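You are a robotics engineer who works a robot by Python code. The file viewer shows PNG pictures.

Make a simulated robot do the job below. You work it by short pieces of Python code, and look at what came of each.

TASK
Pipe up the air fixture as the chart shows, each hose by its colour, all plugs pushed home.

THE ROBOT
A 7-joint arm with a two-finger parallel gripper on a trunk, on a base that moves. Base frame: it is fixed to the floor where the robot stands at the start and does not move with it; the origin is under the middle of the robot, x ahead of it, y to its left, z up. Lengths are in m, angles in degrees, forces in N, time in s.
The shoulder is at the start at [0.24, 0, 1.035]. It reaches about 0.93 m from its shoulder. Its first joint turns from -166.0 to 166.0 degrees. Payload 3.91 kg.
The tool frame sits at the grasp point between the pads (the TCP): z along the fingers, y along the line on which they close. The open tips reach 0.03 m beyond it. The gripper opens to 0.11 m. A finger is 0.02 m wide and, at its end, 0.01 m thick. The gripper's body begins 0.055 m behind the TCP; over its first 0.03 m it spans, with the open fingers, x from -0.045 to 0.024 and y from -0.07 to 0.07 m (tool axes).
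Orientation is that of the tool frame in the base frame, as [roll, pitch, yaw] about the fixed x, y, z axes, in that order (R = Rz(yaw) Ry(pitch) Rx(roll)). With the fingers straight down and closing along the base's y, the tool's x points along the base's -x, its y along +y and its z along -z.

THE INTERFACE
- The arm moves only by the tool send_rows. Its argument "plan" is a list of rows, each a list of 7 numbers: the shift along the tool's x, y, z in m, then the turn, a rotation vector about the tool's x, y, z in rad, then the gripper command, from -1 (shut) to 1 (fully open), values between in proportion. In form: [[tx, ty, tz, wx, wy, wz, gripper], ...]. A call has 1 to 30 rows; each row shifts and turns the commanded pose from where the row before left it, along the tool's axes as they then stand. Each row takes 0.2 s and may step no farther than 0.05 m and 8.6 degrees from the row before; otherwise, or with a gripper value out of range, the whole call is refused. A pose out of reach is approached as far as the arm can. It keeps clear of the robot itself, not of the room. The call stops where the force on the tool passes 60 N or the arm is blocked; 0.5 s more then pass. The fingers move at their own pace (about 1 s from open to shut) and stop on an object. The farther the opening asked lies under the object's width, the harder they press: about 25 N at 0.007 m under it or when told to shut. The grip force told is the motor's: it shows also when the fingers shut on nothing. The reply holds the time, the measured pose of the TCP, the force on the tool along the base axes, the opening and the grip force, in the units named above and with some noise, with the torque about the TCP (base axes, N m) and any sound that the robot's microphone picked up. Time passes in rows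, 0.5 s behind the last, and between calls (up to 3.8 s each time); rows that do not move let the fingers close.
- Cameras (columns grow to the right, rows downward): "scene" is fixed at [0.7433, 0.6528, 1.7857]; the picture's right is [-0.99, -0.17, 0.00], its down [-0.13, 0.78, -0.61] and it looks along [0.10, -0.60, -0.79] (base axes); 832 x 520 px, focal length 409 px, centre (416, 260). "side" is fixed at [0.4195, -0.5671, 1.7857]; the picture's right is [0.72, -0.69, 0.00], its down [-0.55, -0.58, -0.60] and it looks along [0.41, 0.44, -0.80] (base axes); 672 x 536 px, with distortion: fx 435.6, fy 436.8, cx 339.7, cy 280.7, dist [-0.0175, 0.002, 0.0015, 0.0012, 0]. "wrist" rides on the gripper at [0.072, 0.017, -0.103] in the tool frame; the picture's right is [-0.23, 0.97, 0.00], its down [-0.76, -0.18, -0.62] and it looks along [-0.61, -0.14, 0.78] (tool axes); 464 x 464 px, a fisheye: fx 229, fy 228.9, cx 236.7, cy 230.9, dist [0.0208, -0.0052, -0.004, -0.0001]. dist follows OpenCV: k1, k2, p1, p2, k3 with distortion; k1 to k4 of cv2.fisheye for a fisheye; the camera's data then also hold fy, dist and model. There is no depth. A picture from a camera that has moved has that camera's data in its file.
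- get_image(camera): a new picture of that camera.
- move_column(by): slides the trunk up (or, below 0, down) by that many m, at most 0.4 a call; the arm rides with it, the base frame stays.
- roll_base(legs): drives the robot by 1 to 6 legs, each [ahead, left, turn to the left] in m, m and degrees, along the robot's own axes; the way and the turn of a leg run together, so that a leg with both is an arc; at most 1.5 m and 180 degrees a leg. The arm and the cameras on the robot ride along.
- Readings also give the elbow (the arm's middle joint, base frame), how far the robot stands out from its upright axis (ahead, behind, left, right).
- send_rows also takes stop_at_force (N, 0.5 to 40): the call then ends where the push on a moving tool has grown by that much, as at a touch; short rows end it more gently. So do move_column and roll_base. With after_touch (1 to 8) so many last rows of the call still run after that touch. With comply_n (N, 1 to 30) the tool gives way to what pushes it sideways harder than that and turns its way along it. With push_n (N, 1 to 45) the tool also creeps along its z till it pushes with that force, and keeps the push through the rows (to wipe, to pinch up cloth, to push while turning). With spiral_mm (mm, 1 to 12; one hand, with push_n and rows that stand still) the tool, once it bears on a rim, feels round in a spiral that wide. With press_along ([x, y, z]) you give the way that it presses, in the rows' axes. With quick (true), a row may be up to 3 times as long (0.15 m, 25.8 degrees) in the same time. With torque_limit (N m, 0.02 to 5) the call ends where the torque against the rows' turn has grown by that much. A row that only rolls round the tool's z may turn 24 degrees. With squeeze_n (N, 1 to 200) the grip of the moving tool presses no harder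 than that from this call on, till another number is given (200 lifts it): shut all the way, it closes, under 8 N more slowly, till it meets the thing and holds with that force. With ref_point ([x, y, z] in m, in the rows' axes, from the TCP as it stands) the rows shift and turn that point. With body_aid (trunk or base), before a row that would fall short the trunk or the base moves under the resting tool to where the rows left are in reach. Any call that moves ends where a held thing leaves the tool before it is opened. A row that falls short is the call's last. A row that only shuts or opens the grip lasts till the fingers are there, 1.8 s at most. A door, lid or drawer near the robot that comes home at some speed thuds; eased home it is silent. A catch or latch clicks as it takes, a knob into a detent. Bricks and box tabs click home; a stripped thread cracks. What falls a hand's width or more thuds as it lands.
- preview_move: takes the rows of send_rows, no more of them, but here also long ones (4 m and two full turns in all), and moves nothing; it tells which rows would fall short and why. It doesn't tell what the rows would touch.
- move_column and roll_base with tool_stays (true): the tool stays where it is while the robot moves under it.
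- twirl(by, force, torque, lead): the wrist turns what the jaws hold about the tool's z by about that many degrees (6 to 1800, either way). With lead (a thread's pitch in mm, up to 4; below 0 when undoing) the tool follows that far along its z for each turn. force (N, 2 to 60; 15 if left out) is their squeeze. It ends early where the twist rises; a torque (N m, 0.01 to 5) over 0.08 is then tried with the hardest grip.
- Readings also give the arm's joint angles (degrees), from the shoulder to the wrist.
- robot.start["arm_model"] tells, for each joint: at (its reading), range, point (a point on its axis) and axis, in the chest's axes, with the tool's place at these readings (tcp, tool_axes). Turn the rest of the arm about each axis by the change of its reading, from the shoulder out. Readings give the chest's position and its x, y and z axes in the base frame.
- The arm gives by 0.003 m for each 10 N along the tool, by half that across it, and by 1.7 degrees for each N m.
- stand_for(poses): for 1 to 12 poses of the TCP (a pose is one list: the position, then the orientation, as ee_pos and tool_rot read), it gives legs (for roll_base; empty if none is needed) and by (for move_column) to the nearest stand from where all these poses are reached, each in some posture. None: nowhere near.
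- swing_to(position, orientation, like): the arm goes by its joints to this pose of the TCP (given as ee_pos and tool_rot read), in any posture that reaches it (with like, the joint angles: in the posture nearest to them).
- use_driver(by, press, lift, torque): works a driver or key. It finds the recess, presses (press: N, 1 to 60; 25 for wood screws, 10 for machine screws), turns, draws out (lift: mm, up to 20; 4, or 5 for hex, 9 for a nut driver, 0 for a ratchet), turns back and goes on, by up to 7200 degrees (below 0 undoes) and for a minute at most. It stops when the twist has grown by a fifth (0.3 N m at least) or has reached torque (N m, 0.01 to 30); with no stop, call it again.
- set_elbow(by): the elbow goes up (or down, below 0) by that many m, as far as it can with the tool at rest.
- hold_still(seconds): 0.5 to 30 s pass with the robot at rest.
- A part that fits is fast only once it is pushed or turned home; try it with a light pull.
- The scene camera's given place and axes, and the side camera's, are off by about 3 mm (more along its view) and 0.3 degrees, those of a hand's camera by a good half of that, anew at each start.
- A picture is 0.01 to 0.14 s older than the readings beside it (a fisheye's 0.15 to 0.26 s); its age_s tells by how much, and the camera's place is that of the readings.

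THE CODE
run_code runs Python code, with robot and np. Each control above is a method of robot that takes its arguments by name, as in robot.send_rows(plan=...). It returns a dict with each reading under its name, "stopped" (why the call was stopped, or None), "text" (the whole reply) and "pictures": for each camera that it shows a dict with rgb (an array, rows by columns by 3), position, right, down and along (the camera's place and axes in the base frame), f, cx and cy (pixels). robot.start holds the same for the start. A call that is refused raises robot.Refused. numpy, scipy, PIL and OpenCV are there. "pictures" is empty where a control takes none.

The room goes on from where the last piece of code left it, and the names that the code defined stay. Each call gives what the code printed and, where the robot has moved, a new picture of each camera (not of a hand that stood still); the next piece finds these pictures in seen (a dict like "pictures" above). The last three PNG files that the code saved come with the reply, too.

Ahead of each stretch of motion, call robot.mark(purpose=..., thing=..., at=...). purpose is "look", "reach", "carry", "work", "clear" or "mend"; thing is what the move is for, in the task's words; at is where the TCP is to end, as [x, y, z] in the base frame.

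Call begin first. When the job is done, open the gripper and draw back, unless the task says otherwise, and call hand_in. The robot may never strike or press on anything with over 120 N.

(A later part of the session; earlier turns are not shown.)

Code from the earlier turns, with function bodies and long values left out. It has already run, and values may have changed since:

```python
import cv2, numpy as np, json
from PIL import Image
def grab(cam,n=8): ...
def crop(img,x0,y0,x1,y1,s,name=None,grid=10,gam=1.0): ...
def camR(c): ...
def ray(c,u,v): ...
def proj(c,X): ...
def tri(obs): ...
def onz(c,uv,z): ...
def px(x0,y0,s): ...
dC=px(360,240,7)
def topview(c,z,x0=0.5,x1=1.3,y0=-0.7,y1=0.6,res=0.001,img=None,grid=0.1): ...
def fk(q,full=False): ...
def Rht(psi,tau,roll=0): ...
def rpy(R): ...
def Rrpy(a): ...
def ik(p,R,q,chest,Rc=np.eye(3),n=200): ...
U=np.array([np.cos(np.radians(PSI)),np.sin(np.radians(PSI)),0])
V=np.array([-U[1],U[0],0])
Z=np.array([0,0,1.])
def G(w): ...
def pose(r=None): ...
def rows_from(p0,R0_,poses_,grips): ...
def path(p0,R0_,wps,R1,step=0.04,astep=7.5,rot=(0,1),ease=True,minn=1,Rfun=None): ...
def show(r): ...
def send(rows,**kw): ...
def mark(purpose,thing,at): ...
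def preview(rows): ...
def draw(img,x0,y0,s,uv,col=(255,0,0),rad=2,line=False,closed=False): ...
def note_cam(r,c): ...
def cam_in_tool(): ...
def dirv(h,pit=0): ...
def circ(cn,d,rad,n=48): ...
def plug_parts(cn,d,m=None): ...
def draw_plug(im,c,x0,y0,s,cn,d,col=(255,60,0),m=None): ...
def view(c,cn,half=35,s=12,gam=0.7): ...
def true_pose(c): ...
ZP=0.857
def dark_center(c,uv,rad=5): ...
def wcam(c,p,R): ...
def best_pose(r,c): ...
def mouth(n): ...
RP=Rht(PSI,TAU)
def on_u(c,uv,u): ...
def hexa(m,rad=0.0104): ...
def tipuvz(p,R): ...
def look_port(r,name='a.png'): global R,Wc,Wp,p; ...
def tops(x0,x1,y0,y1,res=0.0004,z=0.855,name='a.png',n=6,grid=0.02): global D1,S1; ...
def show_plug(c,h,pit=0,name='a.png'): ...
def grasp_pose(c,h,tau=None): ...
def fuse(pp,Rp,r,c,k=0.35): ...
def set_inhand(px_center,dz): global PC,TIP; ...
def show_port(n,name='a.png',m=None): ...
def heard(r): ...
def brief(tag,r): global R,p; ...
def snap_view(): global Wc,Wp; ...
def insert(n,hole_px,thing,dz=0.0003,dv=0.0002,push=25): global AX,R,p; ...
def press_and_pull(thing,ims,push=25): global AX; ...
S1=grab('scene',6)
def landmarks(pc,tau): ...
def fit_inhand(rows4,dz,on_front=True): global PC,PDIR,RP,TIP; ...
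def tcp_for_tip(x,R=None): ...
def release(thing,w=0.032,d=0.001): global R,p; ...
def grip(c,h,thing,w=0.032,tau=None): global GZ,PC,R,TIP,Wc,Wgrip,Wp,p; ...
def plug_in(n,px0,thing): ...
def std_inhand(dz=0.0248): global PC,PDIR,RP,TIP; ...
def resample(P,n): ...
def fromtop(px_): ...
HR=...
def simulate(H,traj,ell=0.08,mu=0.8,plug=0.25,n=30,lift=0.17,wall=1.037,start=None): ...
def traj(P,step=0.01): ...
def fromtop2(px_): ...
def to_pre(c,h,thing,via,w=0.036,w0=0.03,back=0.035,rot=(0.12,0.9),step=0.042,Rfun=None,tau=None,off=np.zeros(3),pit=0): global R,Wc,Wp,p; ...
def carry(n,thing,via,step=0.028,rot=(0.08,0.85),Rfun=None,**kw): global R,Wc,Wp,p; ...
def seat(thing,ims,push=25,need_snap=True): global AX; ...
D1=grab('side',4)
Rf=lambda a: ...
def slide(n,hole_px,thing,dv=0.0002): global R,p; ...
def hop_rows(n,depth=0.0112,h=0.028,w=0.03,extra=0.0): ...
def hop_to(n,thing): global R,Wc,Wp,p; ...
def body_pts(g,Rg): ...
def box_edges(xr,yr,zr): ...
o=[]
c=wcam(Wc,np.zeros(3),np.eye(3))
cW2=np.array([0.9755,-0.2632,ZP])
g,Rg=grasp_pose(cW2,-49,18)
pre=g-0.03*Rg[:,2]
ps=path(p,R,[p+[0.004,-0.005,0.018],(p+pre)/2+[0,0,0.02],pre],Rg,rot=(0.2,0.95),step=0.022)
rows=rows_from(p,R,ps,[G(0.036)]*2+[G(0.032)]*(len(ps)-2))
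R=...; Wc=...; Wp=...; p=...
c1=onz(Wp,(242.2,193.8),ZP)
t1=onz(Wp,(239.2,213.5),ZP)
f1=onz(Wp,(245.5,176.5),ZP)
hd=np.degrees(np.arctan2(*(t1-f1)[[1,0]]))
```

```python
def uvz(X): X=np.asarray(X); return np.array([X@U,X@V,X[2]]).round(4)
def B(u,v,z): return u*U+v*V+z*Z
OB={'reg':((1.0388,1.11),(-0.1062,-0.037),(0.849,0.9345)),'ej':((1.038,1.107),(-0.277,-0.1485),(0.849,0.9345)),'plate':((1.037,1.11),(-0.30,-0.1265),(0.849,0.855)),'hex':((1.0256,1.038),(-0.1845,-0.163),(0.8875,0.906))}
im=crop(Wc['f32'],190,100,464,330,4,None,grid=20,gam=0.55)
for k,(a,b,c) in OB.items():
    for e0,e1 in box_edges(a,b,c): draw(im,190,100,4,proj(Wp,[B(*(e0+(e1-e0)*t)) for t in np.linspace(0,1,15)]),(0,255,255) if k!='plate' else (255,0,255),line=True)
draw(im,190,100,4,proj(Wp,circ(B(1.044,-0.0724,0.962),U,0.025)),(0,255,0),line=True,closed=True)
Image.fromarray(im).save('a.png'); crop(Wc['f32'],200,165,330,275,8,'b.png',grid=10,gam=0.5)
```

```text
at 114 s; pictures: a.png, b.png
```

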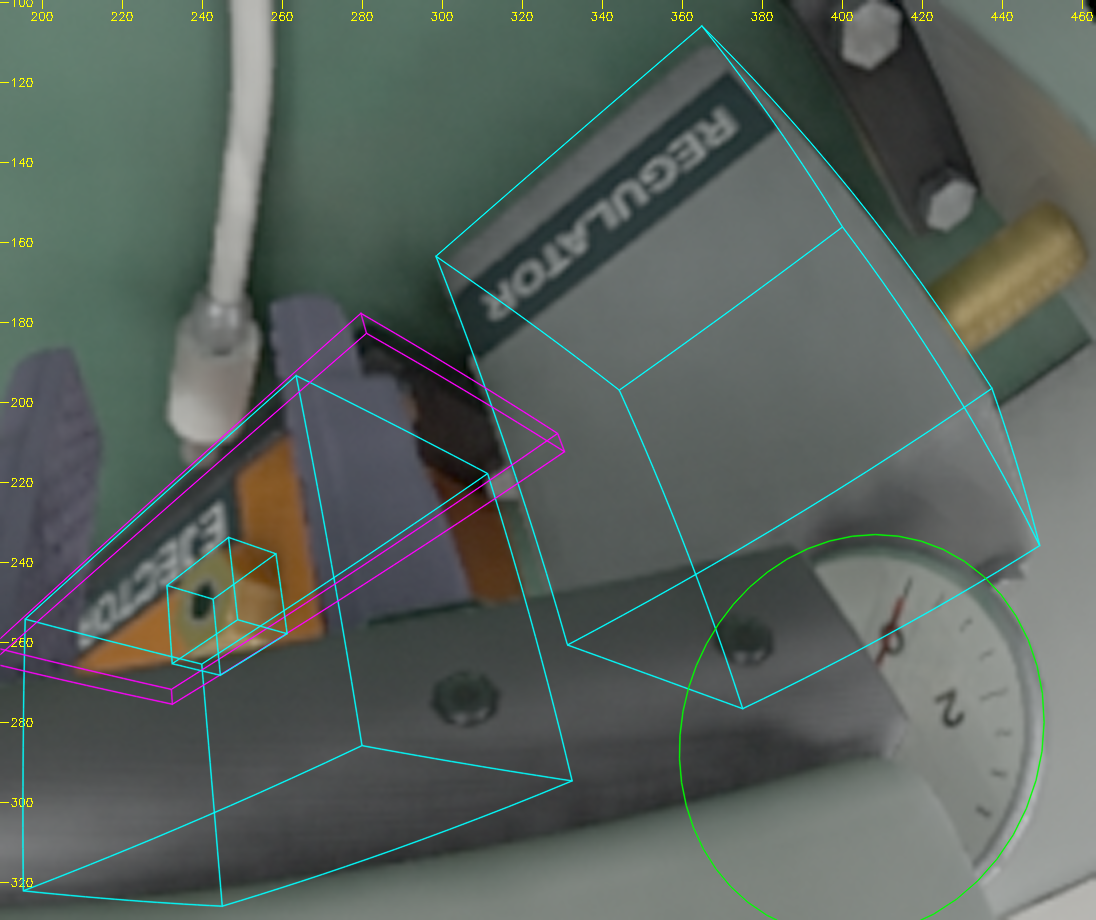

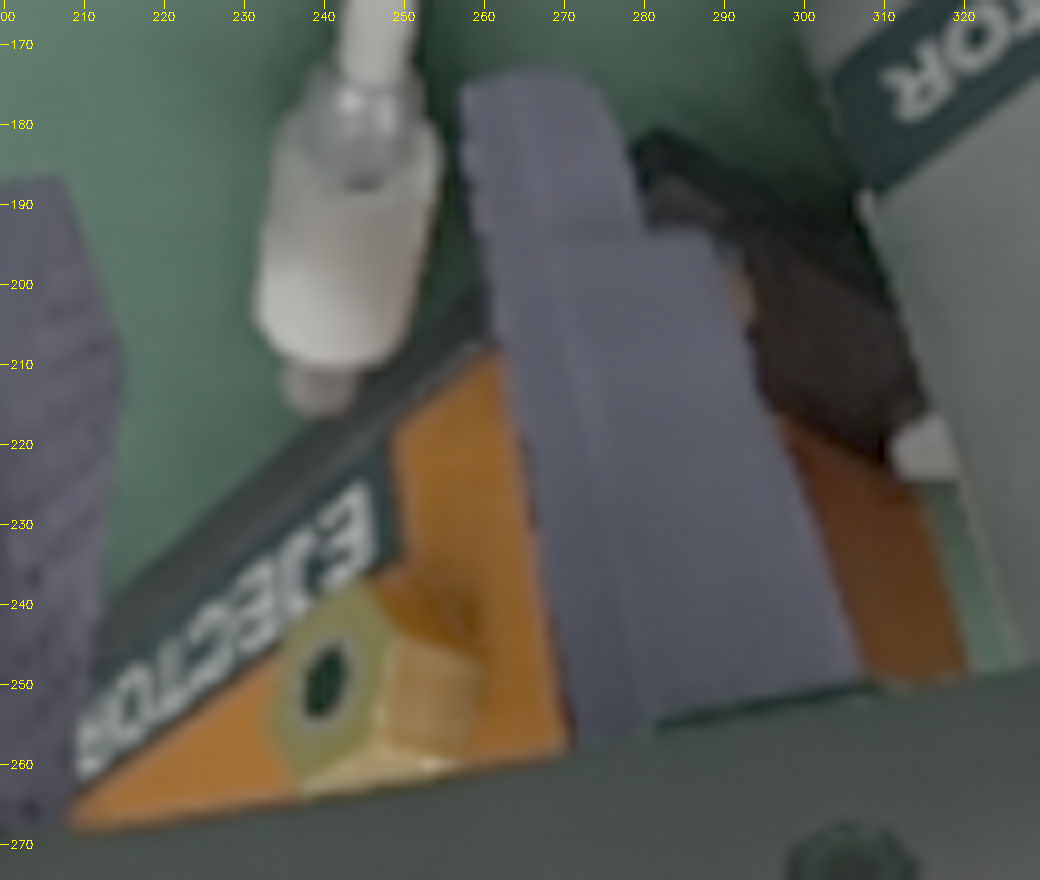

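```python
OB['plate']=((1.038,1.11),(-0.30,-0.1265),(0.849,0.858)); OB['bolt']=((1.042,1.055),(-0.144,-0.131),(0.849,0.863))
def grid_box(xr,yr,zr,d=0.003):
    ax=[np.linspace(a,b,max(2,int(abs(b-a)/d)+1)) for a,b in (xr,yr,zr)]; P_=np.array(np.meshgrid(*ax)).reshape(3,-1).T
    m=np.zeros(len(P_),bool)
    for i,(a,b) in enumerate((xr,yr,zr)): m|=(np.abs(P_[:,i]-a)<1e-9)|(np.abs(P_[:,i]-b)<1e-9)
    return P_[m]
BODY=np.r_[grid_box((-0.024,0.024),(-0.056,0.056),(-0.055,-0.12)),grid_box((-0.045,-0.024),(-0.02,0.02),(-0.055,-0.12))]
def fingers(w): return np.concatenate([np.r_[grid_box((-0.01,0.01),(s*w/2,s*(w/2+0.0105)),(0.012,0.03),0.002),grid_box((-0.011,0.011),(s*w/2,s*(w/2+0.018)),(-0.055,0.012))] for s in (-1,1)])
def clear(g,Rg,w):
    out={}
    for nm,P_ in (('body',BODY),('fing',fingers(w))):
        X=g+P_@Rg.T; Q=np.c_[X@U,X@V,X[:,2]]; ds={}
        for k,bx in OB.items():
            lo=np.array([b[0] for b in bx]); hi=np.array([b[1] for b in bx]); ds[k]=np.linalg.norm(np.maximum(np.maximum(lo-Q,Q-hi),0),axis=1).min()
        ds['gauge']=np.hypot(np.maximum(np.maximum(1.044-Q[:,0],Q[:,0]-1.063),0),np.maximum(np.hypot(Q[:,1]+0.0724,Q[:,2]-0.962)-0.025,0)).min()
        k=min(ds,key=ds.get); out[nm]=(k,round(ds[k]*1000,1))
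    return out
def pose_by_left_edge(E,h,w,tau=18,dz=0.0258):
    """tool pose whose left pad has its rear edge, at plug height, at E"""
    Rg=Rht(h,tau); c=E+dirv(h)*0.01/np.cos(np.radians(tau))-Rg[:,1]*w/2
    return c-dz*Rg[:,2],Rg
fw=dirv(hd); lf=dirv(hd+90)
E0=c1-0.0175*fw+0.0085*lf; g0,Rg0=pose_by_left_edge(E0,-43,0.046)
print('down',g0,clear(g0,Rg0,0.046)); 
for b in (0.01,0.02,0.028): print(b,clear(g0-b*Rg0[:,2],Rg0,0.046))
print('now',clear(p,R,0.032),p)
SW=[]
for t in (0.25,0.5,0.75,1.0):
    w=0.046+(0.024-0.046)*t; h=-43+(-61+43)*t**1.3; E=E0-0.020*t*lf+0.003*t*fw
    gg,RR=pose_by_left_edge(E,h,w); SW.append((gg,RR,w)); print(t,uvz(gg),round(h),clear(gg,RR,w))
```

```text
down [ 0.97677996 -0.27701586  0.88153726] {'body': ('reg', np.float64(5.7)), 'fing': ('plate', np.float64(0.0))}
0.01 {'body': ('gauge', np.float64(13.0)), 'fing': ('bolt', np.float64(6.5))}
0.02 {'body': ('gauge', np.float64(13.0)), 'fing': ('ej', np.float64(12.5))}
0.028 {'body': ('gauge', np.float64(13.6)), 'fing': ('ej', np.float64(14.9))}
now {'body': ('gauge', np.float64(13.5)), 'fing': ('reg', np.float64(17.8))} [ 0.9651684  -0.25003253  0.9104893 ]
0.25 [ 1.0004 -0.1537  0.8815] -46 {'body': ('reg', np.float64(7.0)), 'fing': ('plate', np.float64(3.7))}
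0.5 [ 0.9971 -0.154   0.8815] -50 {'body': ('reg', np.float64(8.4)), 'fing': ('plate', np.float64(8.1))}
0.75 [ 0.9939 -0.1544  0.8815] -55 {'body': ('reg', np.float64(10.0)), 'fing': ('ej', np.float64(11.5))}
1.0 [ 0.9911 -0.1549  0.8815] -61 {'body': ('reg', np.float64(11.3)), 'fing': ('ej', np.float64(14.3))}
at 114 s; pictures: none, as the robot has not moved
```

```python
E0=c1-0.0215*fw+0.0075*lf; g0,Rg0=pose_by_left_edge(E0,-44,0.046); g0=g0+0.002*Z
print(clear(g0,Rg0,0.046))
ps=path(p,R,[g0-0.02*Rg0[:,2]+0.002*Z,g0],Rg0,step=0.008,rot=(0,0.5)); rows=rows_from(p,R,ps,[G(0.046)]*len(ps))
print([clear(a,b,0.046) for a,b in ps])
ok=all(v[1]>2 for a,b in ps for v in clear(a,b,0.046).values())
if ok and preview(rows):
    mark('reach','white hose, second plug',g0); r=send(rows+[[0,0,0,0,0,0,G(0.046)]],stop_at_force=5)
    Wc=grab('wrist',5); p,R=fuse(g0,Rg0,r,Wc,k=0.5); Wp=wcam(Wc,p,R); show_plug(c1,hd)
```

```text
{'body': ('reg', np.float64(8.2)), 'fing': ('plate', np.float64(2.4))}
[{'body': ('gauge', np.float64(12.8)), 'fing': ('reg', np.float64(11.9))}, {'body': ('gauge', np.float64(12.2)), 'fing': ('reg', np.float64(13.7))}, {'body': ('gauge', np.float64(12.7)), 'fing': ('reg', np.float64(16.5))}, {'body': ('gauge', np.float64(12.9)), 'fing': ('ej', np.float64(14.3))}, {'body': ('gauge', np.float64(13.1)), 'fing': ('bolt', np.float64(9.8))}, {'body': ('reg', np.float64(11.4)), 'fing': ('plate', np.float64(4.4))}, {'body': ('reg', np.float64(8.2)), 'fing': ('plate', np.float64(2.4))}]
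preview: every row is in reach
t: 116.8
ee_pos: [0.9742, -0.2747, 0.8847]
tool_rot: [-179.8, 17.9, 136.1]
force: [-0.3, -0.5, -0.5]
torque: [-0.02, -0.02, 0.01]
gripper_width: 0.0454
grip_force: 0.1
joint angles: [-14.1, 94.1, 101.8, 93.2, 97.4, 63.3, 142.2]
elbow: [0.8211, 0.1078, 1.1515]
joints allow a turn about the tool's z of: [30.0, -350.0]
trunk travel left (down, up): [-0.647, 0.036]
robot x, y, heading: [0.2223, 0.0529, 0.1]
stands out: [0.791, 0.34, 0.34, 0.373]
chest position: [0.3643, 0.0531, 1.1333]
chest axes: [[1.0, 0.0047, 0.0], [-0.0047, 1.0, 0.0], [0.0, 0.0, 1.0]]
measured - predicted mm [ 0.5 -0.7  0.7]
model centre px [[250.  197.8]]
at 117 s; pictures: scene, wrist, side, a.png
```

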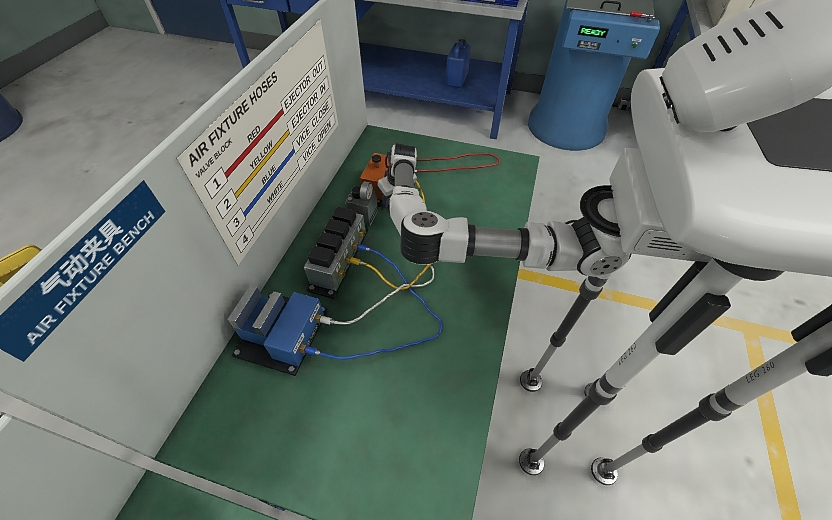

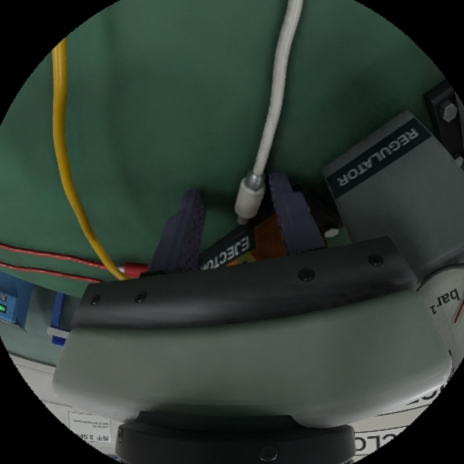

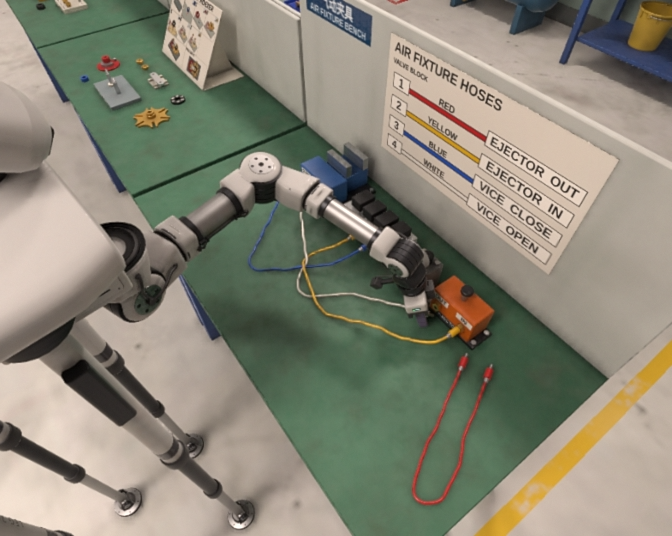

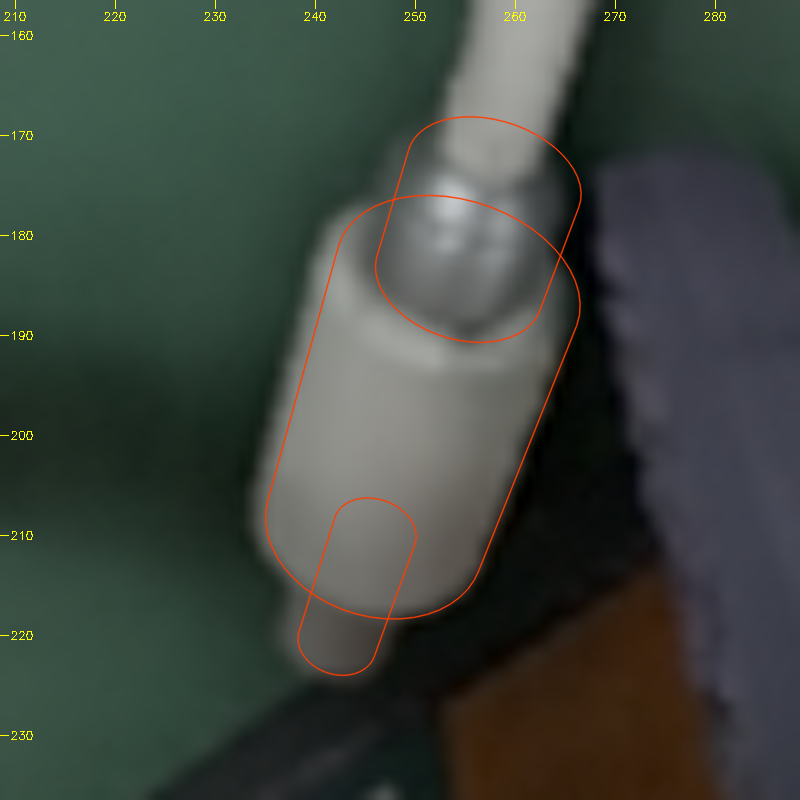

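```python
c1=onz(Wp,(248.8,198.0),ZP)
SW=[]
for a,l,h,w,dzz in ((-0.0195,0.0075,-48,0.043,0.001),(-0.016,0.0065,-53,0.039,0.0),(-0.0135,0.003,-57,0.035,0),(-0.0125,-0.003,-60,0.031,0),(-0.012,-0.008,-62,0.027,0)):
    gg,RR=pose_by_left_edge(c1+a*fw+l*lf,h,w); gg=gg+dzz*Z; SW.append((gg,RR,w)); print(uvz(gg),clear(gg,RR,w),clear(gg,RR,min(0.046,w+0.008)))
rows=rows_from(p,R,[(a,b) for a,b,w in SW],[G(w) for a,b,w in SW])
if preview(rows):
    mark('reach','white hose, second plug',SW[-1][0]); r=send(rows+[[0,0,0,0,0,0,G(0.027)]]*2)
    Wc=grab('wrist',5); p,R=fuse(SW[-1][0],SW[-1][1],r,Wc,k=0.5); Wp=wcam(Wc,p,R); show_plug(p+R@np.array([0,0,0.0258]),-62)
```

```text
[ 1.0006 -0.1505  0.8825] {'body': ('reg', np.float64(6.2)), 'fing': ('plate', np.float64(2.3))} {'body': ('reg', np.float64(6.2)), 'fing': ('plate', np.float64(1.3))}
[ 1.0014 -0.1515  0.8815] {'body': ('reg', np.float64(3.8)), 'fing': ('plate', np.float64(2.0))} {'body': ('reg', np.float64(3.8)), 'fing': ('plate', np.float64(0.0))}
[ 1.0001 -0.1533  0.8815] {'body': ('reg', np.float64(4.1)), 'fing': ('ej', np.float64(4.4))} {'body': ('reg', np.float64(4.1)), 'fing': ('plate', np.float64(1.3))}
[ 0.9964 -0.1553  0.8815] {'body': ('reg', np.float64(7.5)), 'fing': ('ej', np.float64(6.7))} {'body': ('reg', np.float64(7.5)), 'fing': ('ej', np.float64(5.6))}
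[ 0.9935 -0.1567  0.8815] {'body': ('reg', np.float64(10.2)), 'fing': ('ej', np.float64(10.6))} {'body': ('reg', np.float64(10.2)), 'fing': ('ej', np.float64(7.3))}
preview: every row is in reach
t: 118.3
ee_pos: [0.9662, -0.278, 0.8821]
tool_rot: [179.8, 18.2, 118.2]
force: [0.9, -0.1, 2.2]
mean force: [2.13, 0.23, 3.04]
torque: [-0.03, -0.05, 0.03]
gripper_width: 0.0268
grip_force: 0.0
joint angles: [-15.0, 92.6, 100.8, 92.7, 93.5, 61.6, 162.8]
elbow: [0.8242, 0.115, 1.1426]
joints allow a turn about the tool's z of: [0.0, -340.0]
trunk travel left (down, up): [-0.647, 0.036]
robot x, y, heading: [0.2223, 0.0529, 0.1]
stands out: [0.792, 0.34, 0.34, 0.365]
chest position: [0.3642, 0.0531, 1.1333]
chest axes: [[1.0, 0.0047, 0.0001], [-0.0047, 1.0, -0.0001], [-0.0001, 0.0001, 1.0]]
measured - predicted mm [-0.1  0.9  0.1]
model centre px [[236.9 196.8]]
at 118 s; pictures: scene, wrist, side, a.png
```

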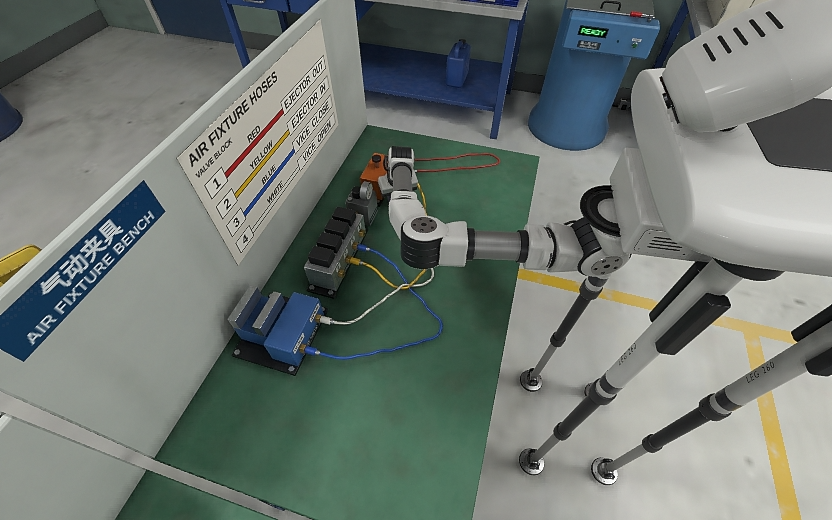

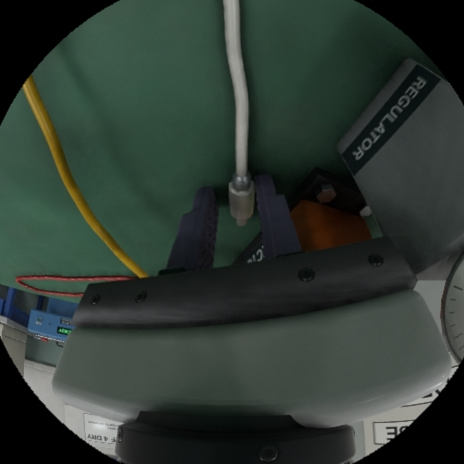

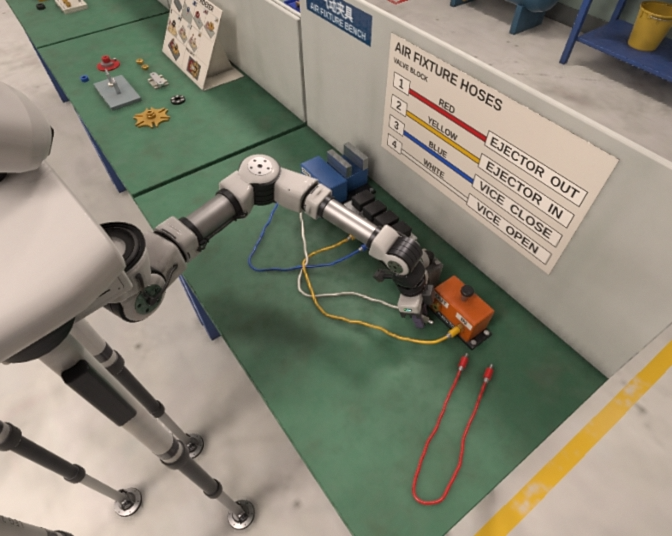

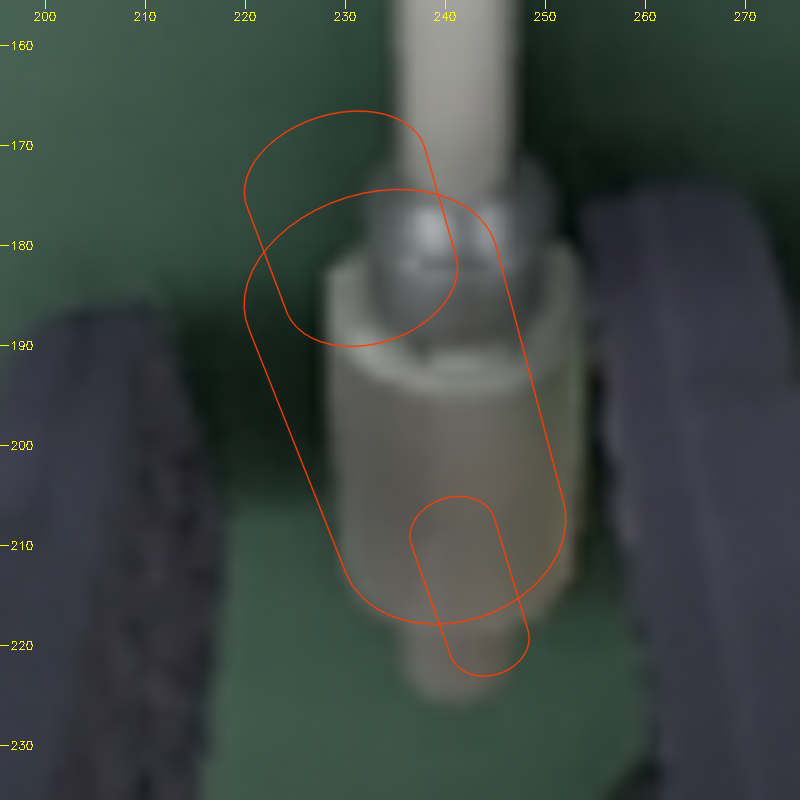

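```python
mark('reach','white hose, second plug',p)
t=R.T@np.array([0,0,0.0006])
r=send([[*map(float,t),0,0,0,G(0.02)],[0,0,0,0,0,0,-1]])
Wc=grab('wrist',5); p,R=fuse(p+[0,0,0.0004],R,r,Wc,k=0.35); Wp=wcam(Wc,p,R); print(p,(p[2]-ZP)/(-R[2,2]))
crop(Wc['f32'],205,160,275,235,12,'a.png',grid=5,gam=0.55)
```

```text
t: 119.5
ee_pos: [0.9658, -0.2777, 0.882]
tool_rot: [179.9, 18.3, 118.2]
force: [0.2, -0.4, -0.2]
torque: [0.01, -0.01, 0.0]
gripper_width: 0.0146
grip_force: 24.7
joint angles: [-15.1, 92.6, 100.8, 92.8, 93.3, 61.6, 163.0]
elbow: [0.8219, 0.1169, 1.1444]
joints allow a turn about the tool's z of: [0.0, -340.0]
trunk travel left (down, up): [-0.647, 0.036]
robot x, y, heading: [0.2223, 0.0529, 0.1]
stands out: [0.791, 0.34, 0.34, 0.365]
chest position: [0.3643, 0.0531, 1.1332]
chest axes: [[1.0, 0.0047, 0.0], [-0.0047, 1.0, 0.0], [0.0, 0.0, 1.0]]
measured - predicted mm [-0.1  0.9 -0.3]
[ 0.96620324 -0.27836189  0.88187228] 0.026178986960877358
at 120 s; pictures: scene, wrist, side, a.png
```

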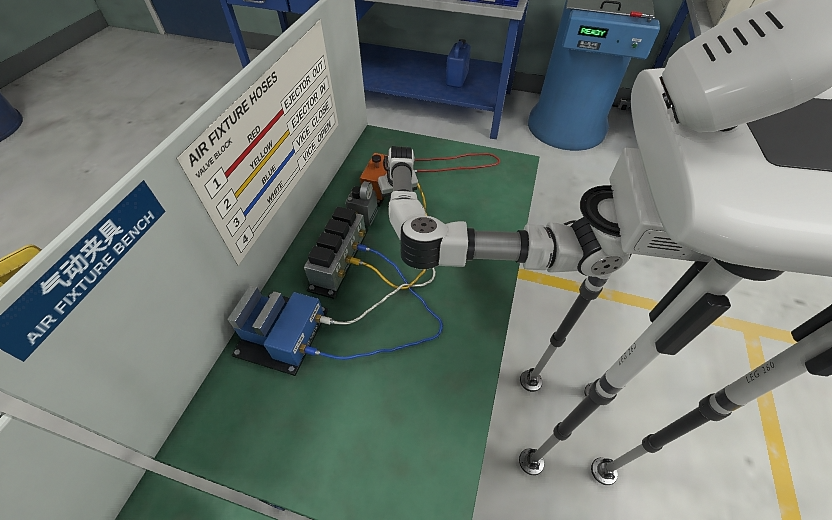

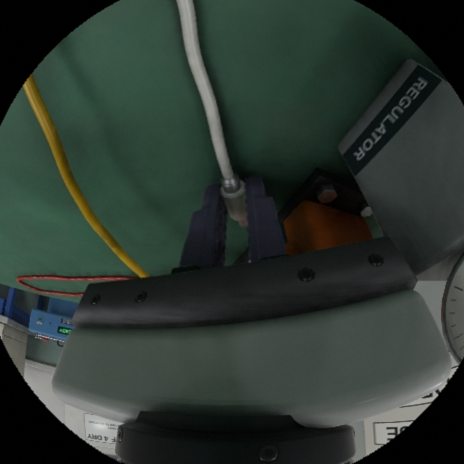

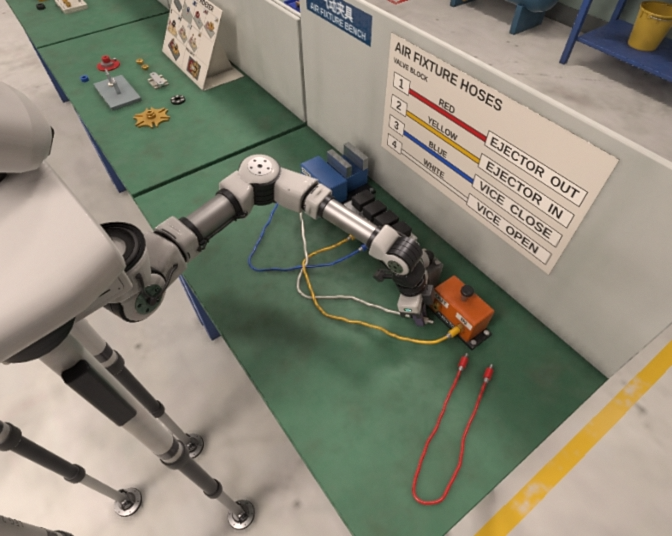

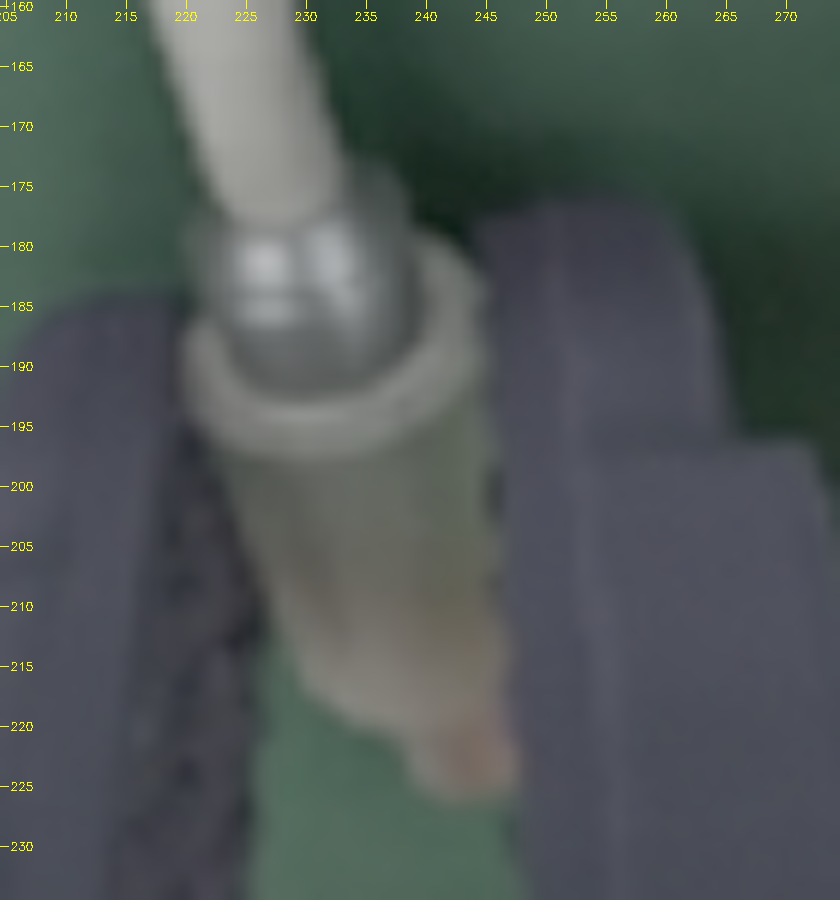

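```python
fit_inhand([178.2,193.0,220.7,226.4],0.0268)
thing='white hose, second plug to valve port 4'
via=lambda g:[p-0.016*U+0.004*V+0.018*Z,p-0.045*U+0.06*V+0.04*Z,g-0.042*U-0.035*V+0.003*Z,g-0.022*U-0.003*V]
goal=tcp_for_tip(mouth('v4')-0.018*U+0.005*V); ps=path(p,R,via(goal)+[goal],RP,step=0.025,astep=6.5,rot=(0.03,0.8))
cl=[min(v[1] for v in clear(a,b,0.015).values()) for a,b in ps]; print(np.round(cl))
if min(cl)>8: carry('v4',thing,via,step=0.025,rot=(0.03,0.8))
```

```text
PC [-0.0042  0.      0.0275] nose-down 2.2 res [-0.19  0.31 -0.24  0.11]
[17. 32. 42. 53. 63. 69. 75. 83. 91. 97. 96. 82. 74.]
14 [ 0.96673665 -0.0824685   0.92178157]
preview: every row is in reach
t: 122.5
ee_pos: [0.9681, -0.0829, 0.9207]
tool_rot: [179.8, 17.1, 172.7]
force: [0.5, 0.0, -0.2]
torque: [0.01, -0.02, 0.01]
gripper_width: 0.0146
grip_force: 24.7
joint angles: [-38.2, 101.6, 100.8, 111.9, 99.5, 69.1, 110.8]
elbow: [0.7604, 0.2478, 1.1986]
joints allow a turn about the tool's z of: [60.0, -300.0]
trunk travel left (down, up): [-0.647, 0.036]
robot x, y, heading: [0.2223, 0.0529, 0.1]
stands out: [0.77, 0.34, 0.34, 0.34]
chest position: [0.3652, 0.0528, 1.1338]
chest axes: [[1.0, 0.0047, -0.0001], [-0.0047, 1.0, 0.0], [0.0001, 0.0, 1.0]]
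measured - predicted mm [ 1.1 -0.5 -1.6]
mouth px [[243.3 237.5]] tip [-0.0175  0.0378  0.896 ]
at 123 s; pictures: scene, wrist, side, a.png
```

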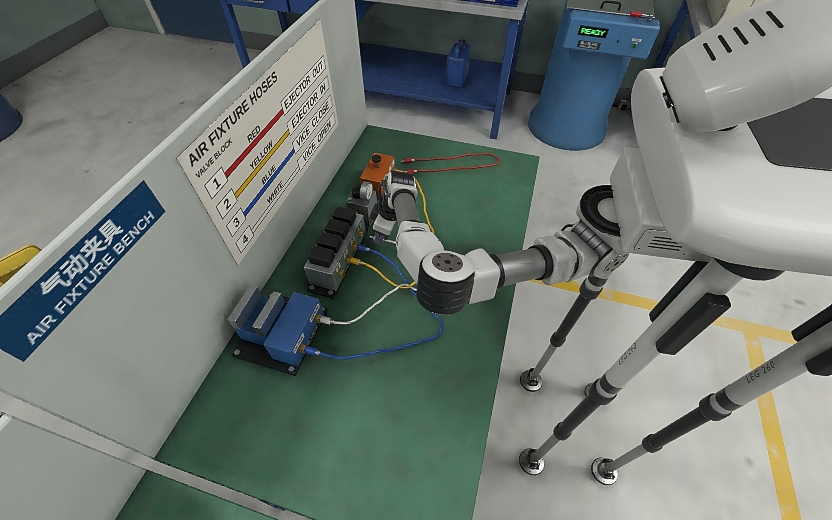

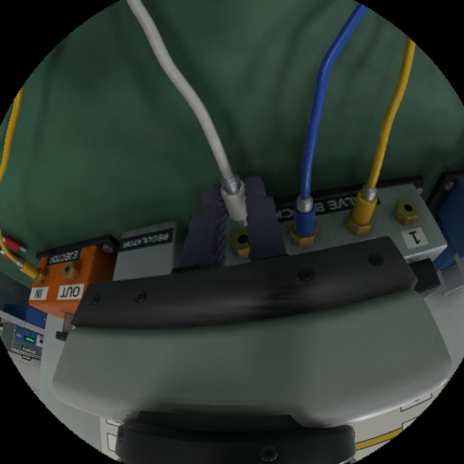

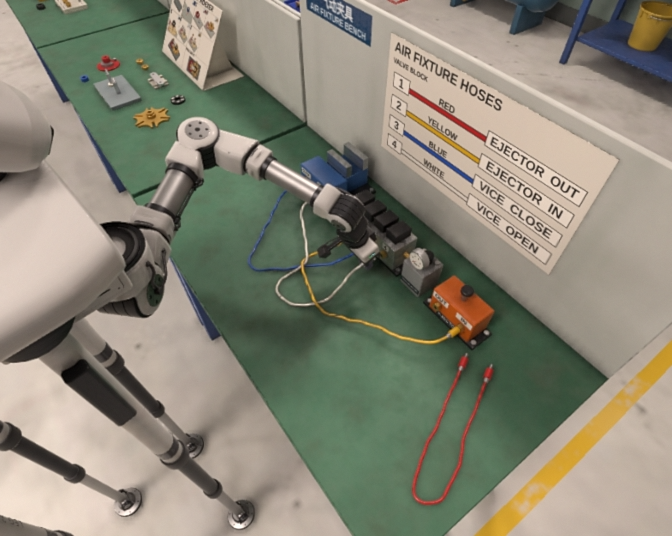

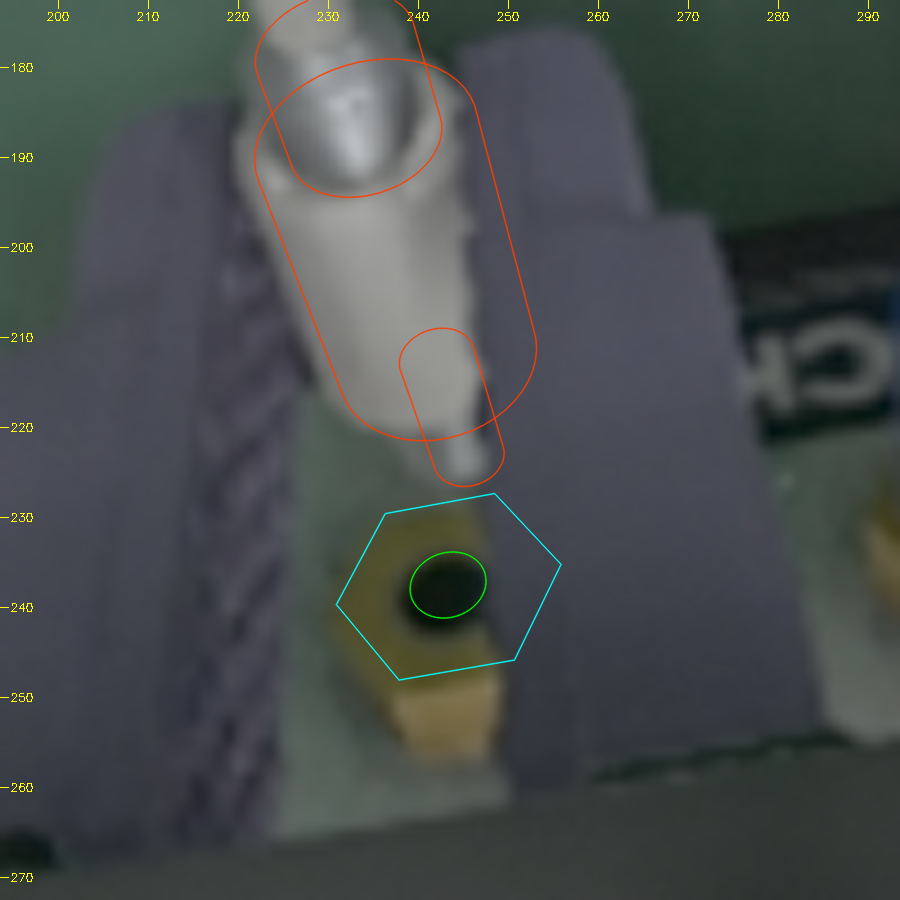

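```python
h=(242.9,238.4); thing='white hose, second plug into valve port 4'
ims=slide('v4',h,thing)
if tipuvz(p,R)[0]>0.006: seat(thing,ims)
Image.fromarray(np.concatenate(ims,1)).save('a.png')
S1=grab('scene',4); D1=grab('side',4); Image.fromarray(topview(D1,0.853,0.55,1.15,-0.62,0.45)).save('b.png')
```

```text
mouth seen v,z 0.0326 0.8976
preview: every row is in reach
slide tip [0.0119 0.0341 0.8988] F uvz [1.4 0.4 0. ] rot [-179.9, 17.1, 172.9] w 0.0146 [] stopped in row 7: the force on the tool changed by as much as was asked; the commanded pose now lies on the row's line, as far along as the tool got
press tip [0.0156 0.0333 0.8972] F uvz [-24.4   5.8   0.3] rot [179.7, 15.6, 173.1] w 0.0149 ['heard: snap'] None
ease tip [0.0161 0.0327 0.896 ] F uvz [-2.8  1.5 -3. ] rot [179.9, 16.6, 173.1] w 0.0148 [] None
pull tip [0.0162 0.0328 0.8961] F uvz [ 4.1  0.1 -2.5] rot [-180.0, 17.0, 173.1] w 0.0148 [] None
at 128 s; pictures: scene, wrist, side, a.png, b.png
```

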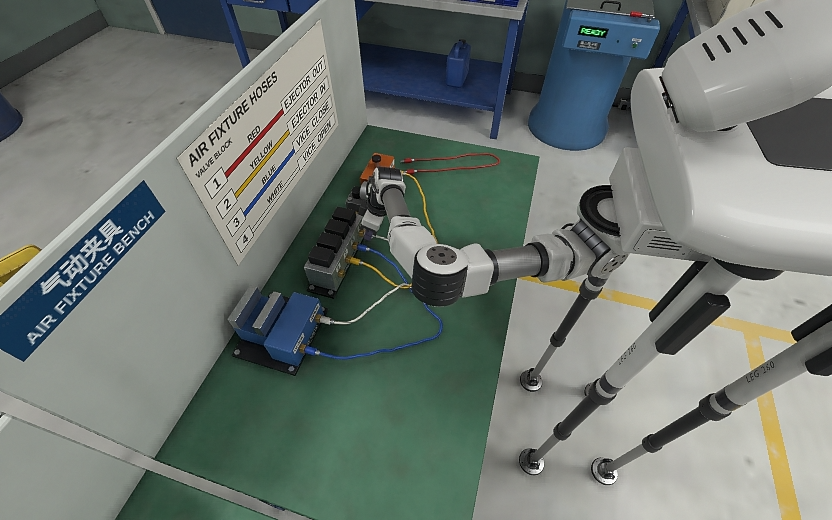

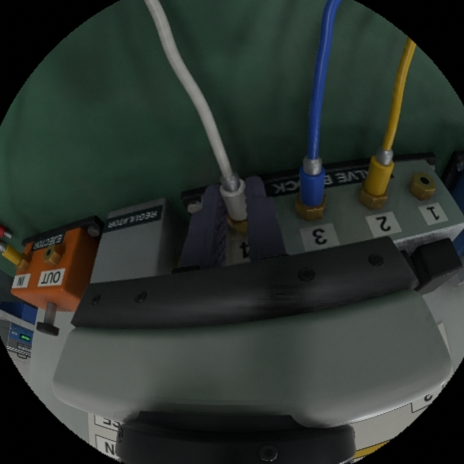

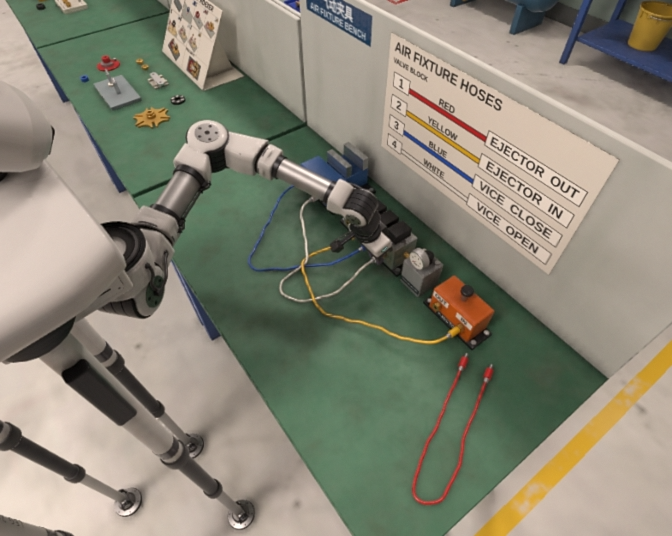

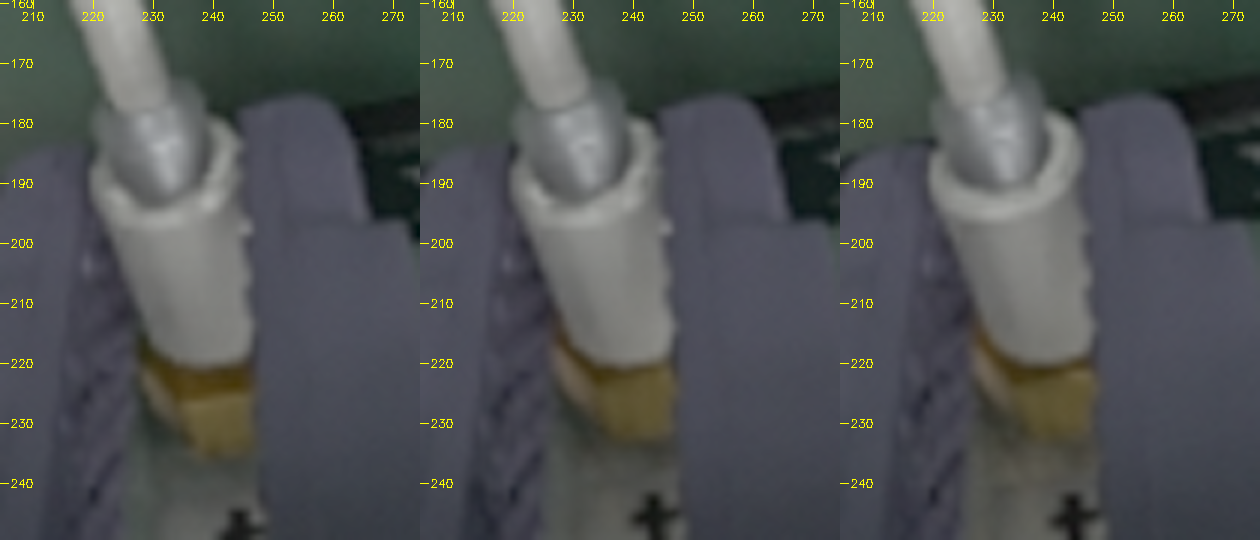

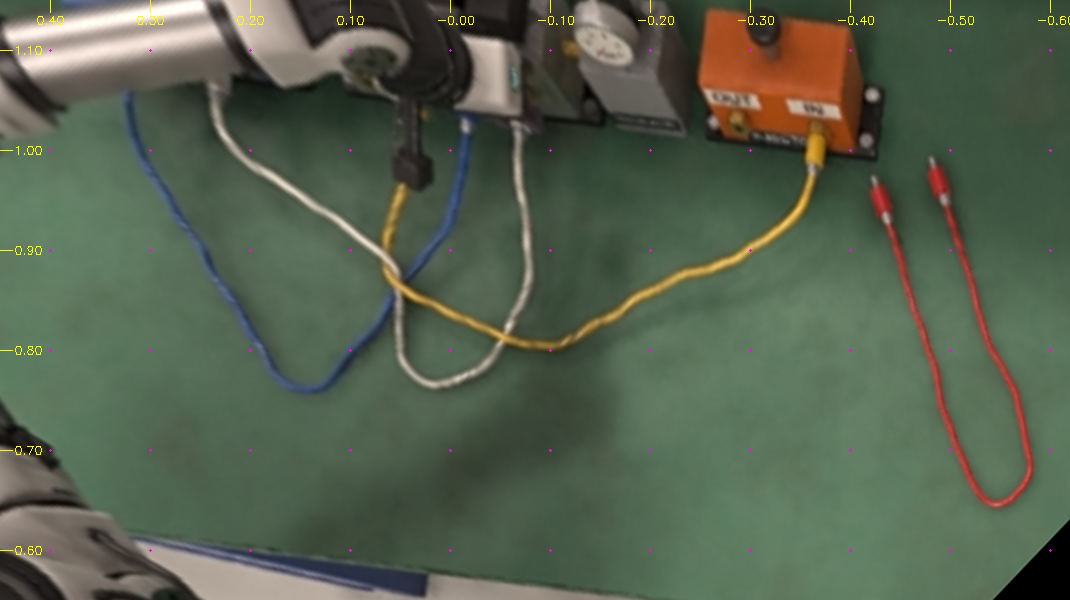

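```python
YA=resample(fromtop2([(815,140),(812,185),(790,222),(740,258),(680,275),(620,310),(555,345),(500,338)]),40)
cand={'A':[(0.949,-0.431,19),(0.83,-0.28,50),(0.79,-0.05,62),(0.87,0.065,15),(0.94,0.067,-7),(1.026,0.056,-7)],
'B':[(0.949,-0.431,19),(0.80,-0.27,58),(0.755,-0.05,72),(0.79,0.08,45),(0.88,0.10,0),(0.95,0.068,-7),(1.026,0.056,-7)],
'C':[(0.949,-0.431,19),(0.80,-0.27,58),(0.76,-0.02,72),(0.80,0.14,50),(0.89,0.14,0),(0.96,0.07,-7),(1.026,0.056,-7)],
'D':[(0.949,-0.431,19),(0.76,-0.25,65),(0.71,-0.05,78),(0.76,0.08,45),(0.87,0.085,-3),(0.95,0.066,-7),(1.026,0.056,-7)]}
for k,P_ in cand.items():
    for ell,plug in ((0.12,0.2),(0.16,0.2),(0.2,0.2)):
        X,hd_=simulate(HR,traj(P_,0.015),ell=ell,plug=plug,lift=0.2,wall=2); print(k,ell,X[-1].round(3),'u',round(X[-1]@U[:2],3),round(hd_),'to yellow',np.linalg.norm(YA-X[-1],axis=1).min().round(3),'bend',X[15].round(3))
```

```text
A 0.12 [ 0.943 -0.469] u 0.994 -60 to yellow 0.109 bend [ 0.792 -0.163]
A 0.16 [ 0.916 -0.405] u 0.959 -64 to yellow 0.06 bend [ 0.748 -0.111]
A 0.2 [ 0.889 -0.311] u 0.921 -61 to yellow 0.011 bend [ 0.708 -0.028]
B 0.12 [ 0.931 -0.456] u 0.981 -59 to yellow 0.1 bend [ 0.779 -0.151]
B 0.16 [ 0.902 -0.387] u 0.943 -62 to yellow 0.053 bend [ 0.736 -0.093]
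B 0.2 [ 0.874 -0.29 ] u 0.903 -61 to yellow 0.017 bend [ 0.702 -0.002]
C 0.12 [ 0.92  -0.431] u 0.966 -64 to yellow 0.081 bend [ 0.762 -0.131]
C 0.16 [ 0.899 -0.362] u 0.937 -61 to yellow 0.035 bend [ 0.725 -0.072]
C 0.2 [ 0.879 -0.263] u 0.905 -58 to yellow 0.006 bend [0.698 0.019]
D 0.12 [ 0.925 -0.456] u 0.975 -59 to yellow 0.102 bend [ 0.777 -0.149]
D 0.16 [ 0.888 -0.386] u 0.929 -64 to yellow 0.061 bend [ 0.732 -0.086]
D 0.2 [ 0.854 -0.292] u 0.884 -65 to yellow 0.037 bend [0.7   0.006]
at 128 s; pictures: none, as the robot has not moved
```

```python
DZ=0.0253
print(onz(D1,dC(724,855),0.855).round(4)); crop(D1['f32'],450,345,500,390,10,'c.png')
cR1=np.array([0.9492,-0.4312,ZP])
r=release('white hose, second plug',w=0.03)
if r['gripper_width']>0.026:
    to_pre(cR1,19.4,'red hose, first plug',[p-0.028*R[:,2]-0.002*U,p-0.03*U-0.08*V+0.055*Z,cR1+[-0.022,0.03,0.108],cR1+[-0.018,-0.003,0.085]],w=0.034)
```

```text
[ 0.9482 -0.4311  0.855 ]
released tip [0.0143 0.033  0.8987] F uvz [-1.3 -0.1  0.9] rot [-180.0, 17.0, 173.1] w 0.0296 [] None
13 [ 0.93447932 -0.43638397  0.91524533]
preview: every row is in reach
t: 131.8
ee_pos: [0.9315, -0.4359, 0.9136]
tool_rot: [-179.8, 15.3, -160.7]
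force: [0.5, 0.3, 0.0]
torque: [-0.02, 0.02, 0.01]
gripper_width: 0.0336
grip_force: 0.0
joint angles: [21.4, 96.3, 104.8, 61.1, 92.4, 83.0, 78.3]
elbow: [0.7856, -0.1086, 1.1624]
joints allow a turn about the tool's z of: [90.0, -250.0]
trunk travel left (down, up): [-0.649, 0.033]
robot x, y, heading: [0.2223, 0.0529, 0.1]
stands out: [0.737, 0.34, 0.34, 0.56]
chest position: [0.3664, 0.053, 1.134]
chest axes: [[1.0, 0.0047, -0.0001], [-0.0047, 1.0, 0.0], [0.0001, 0.0, 1.0]]
measured - predicted mm [-2.7  0.4 -1.5]
model centre px [[236.5 176.7]]
at 132 s; pictures: scene, wrist, side, c.png, b.png, a.png
```

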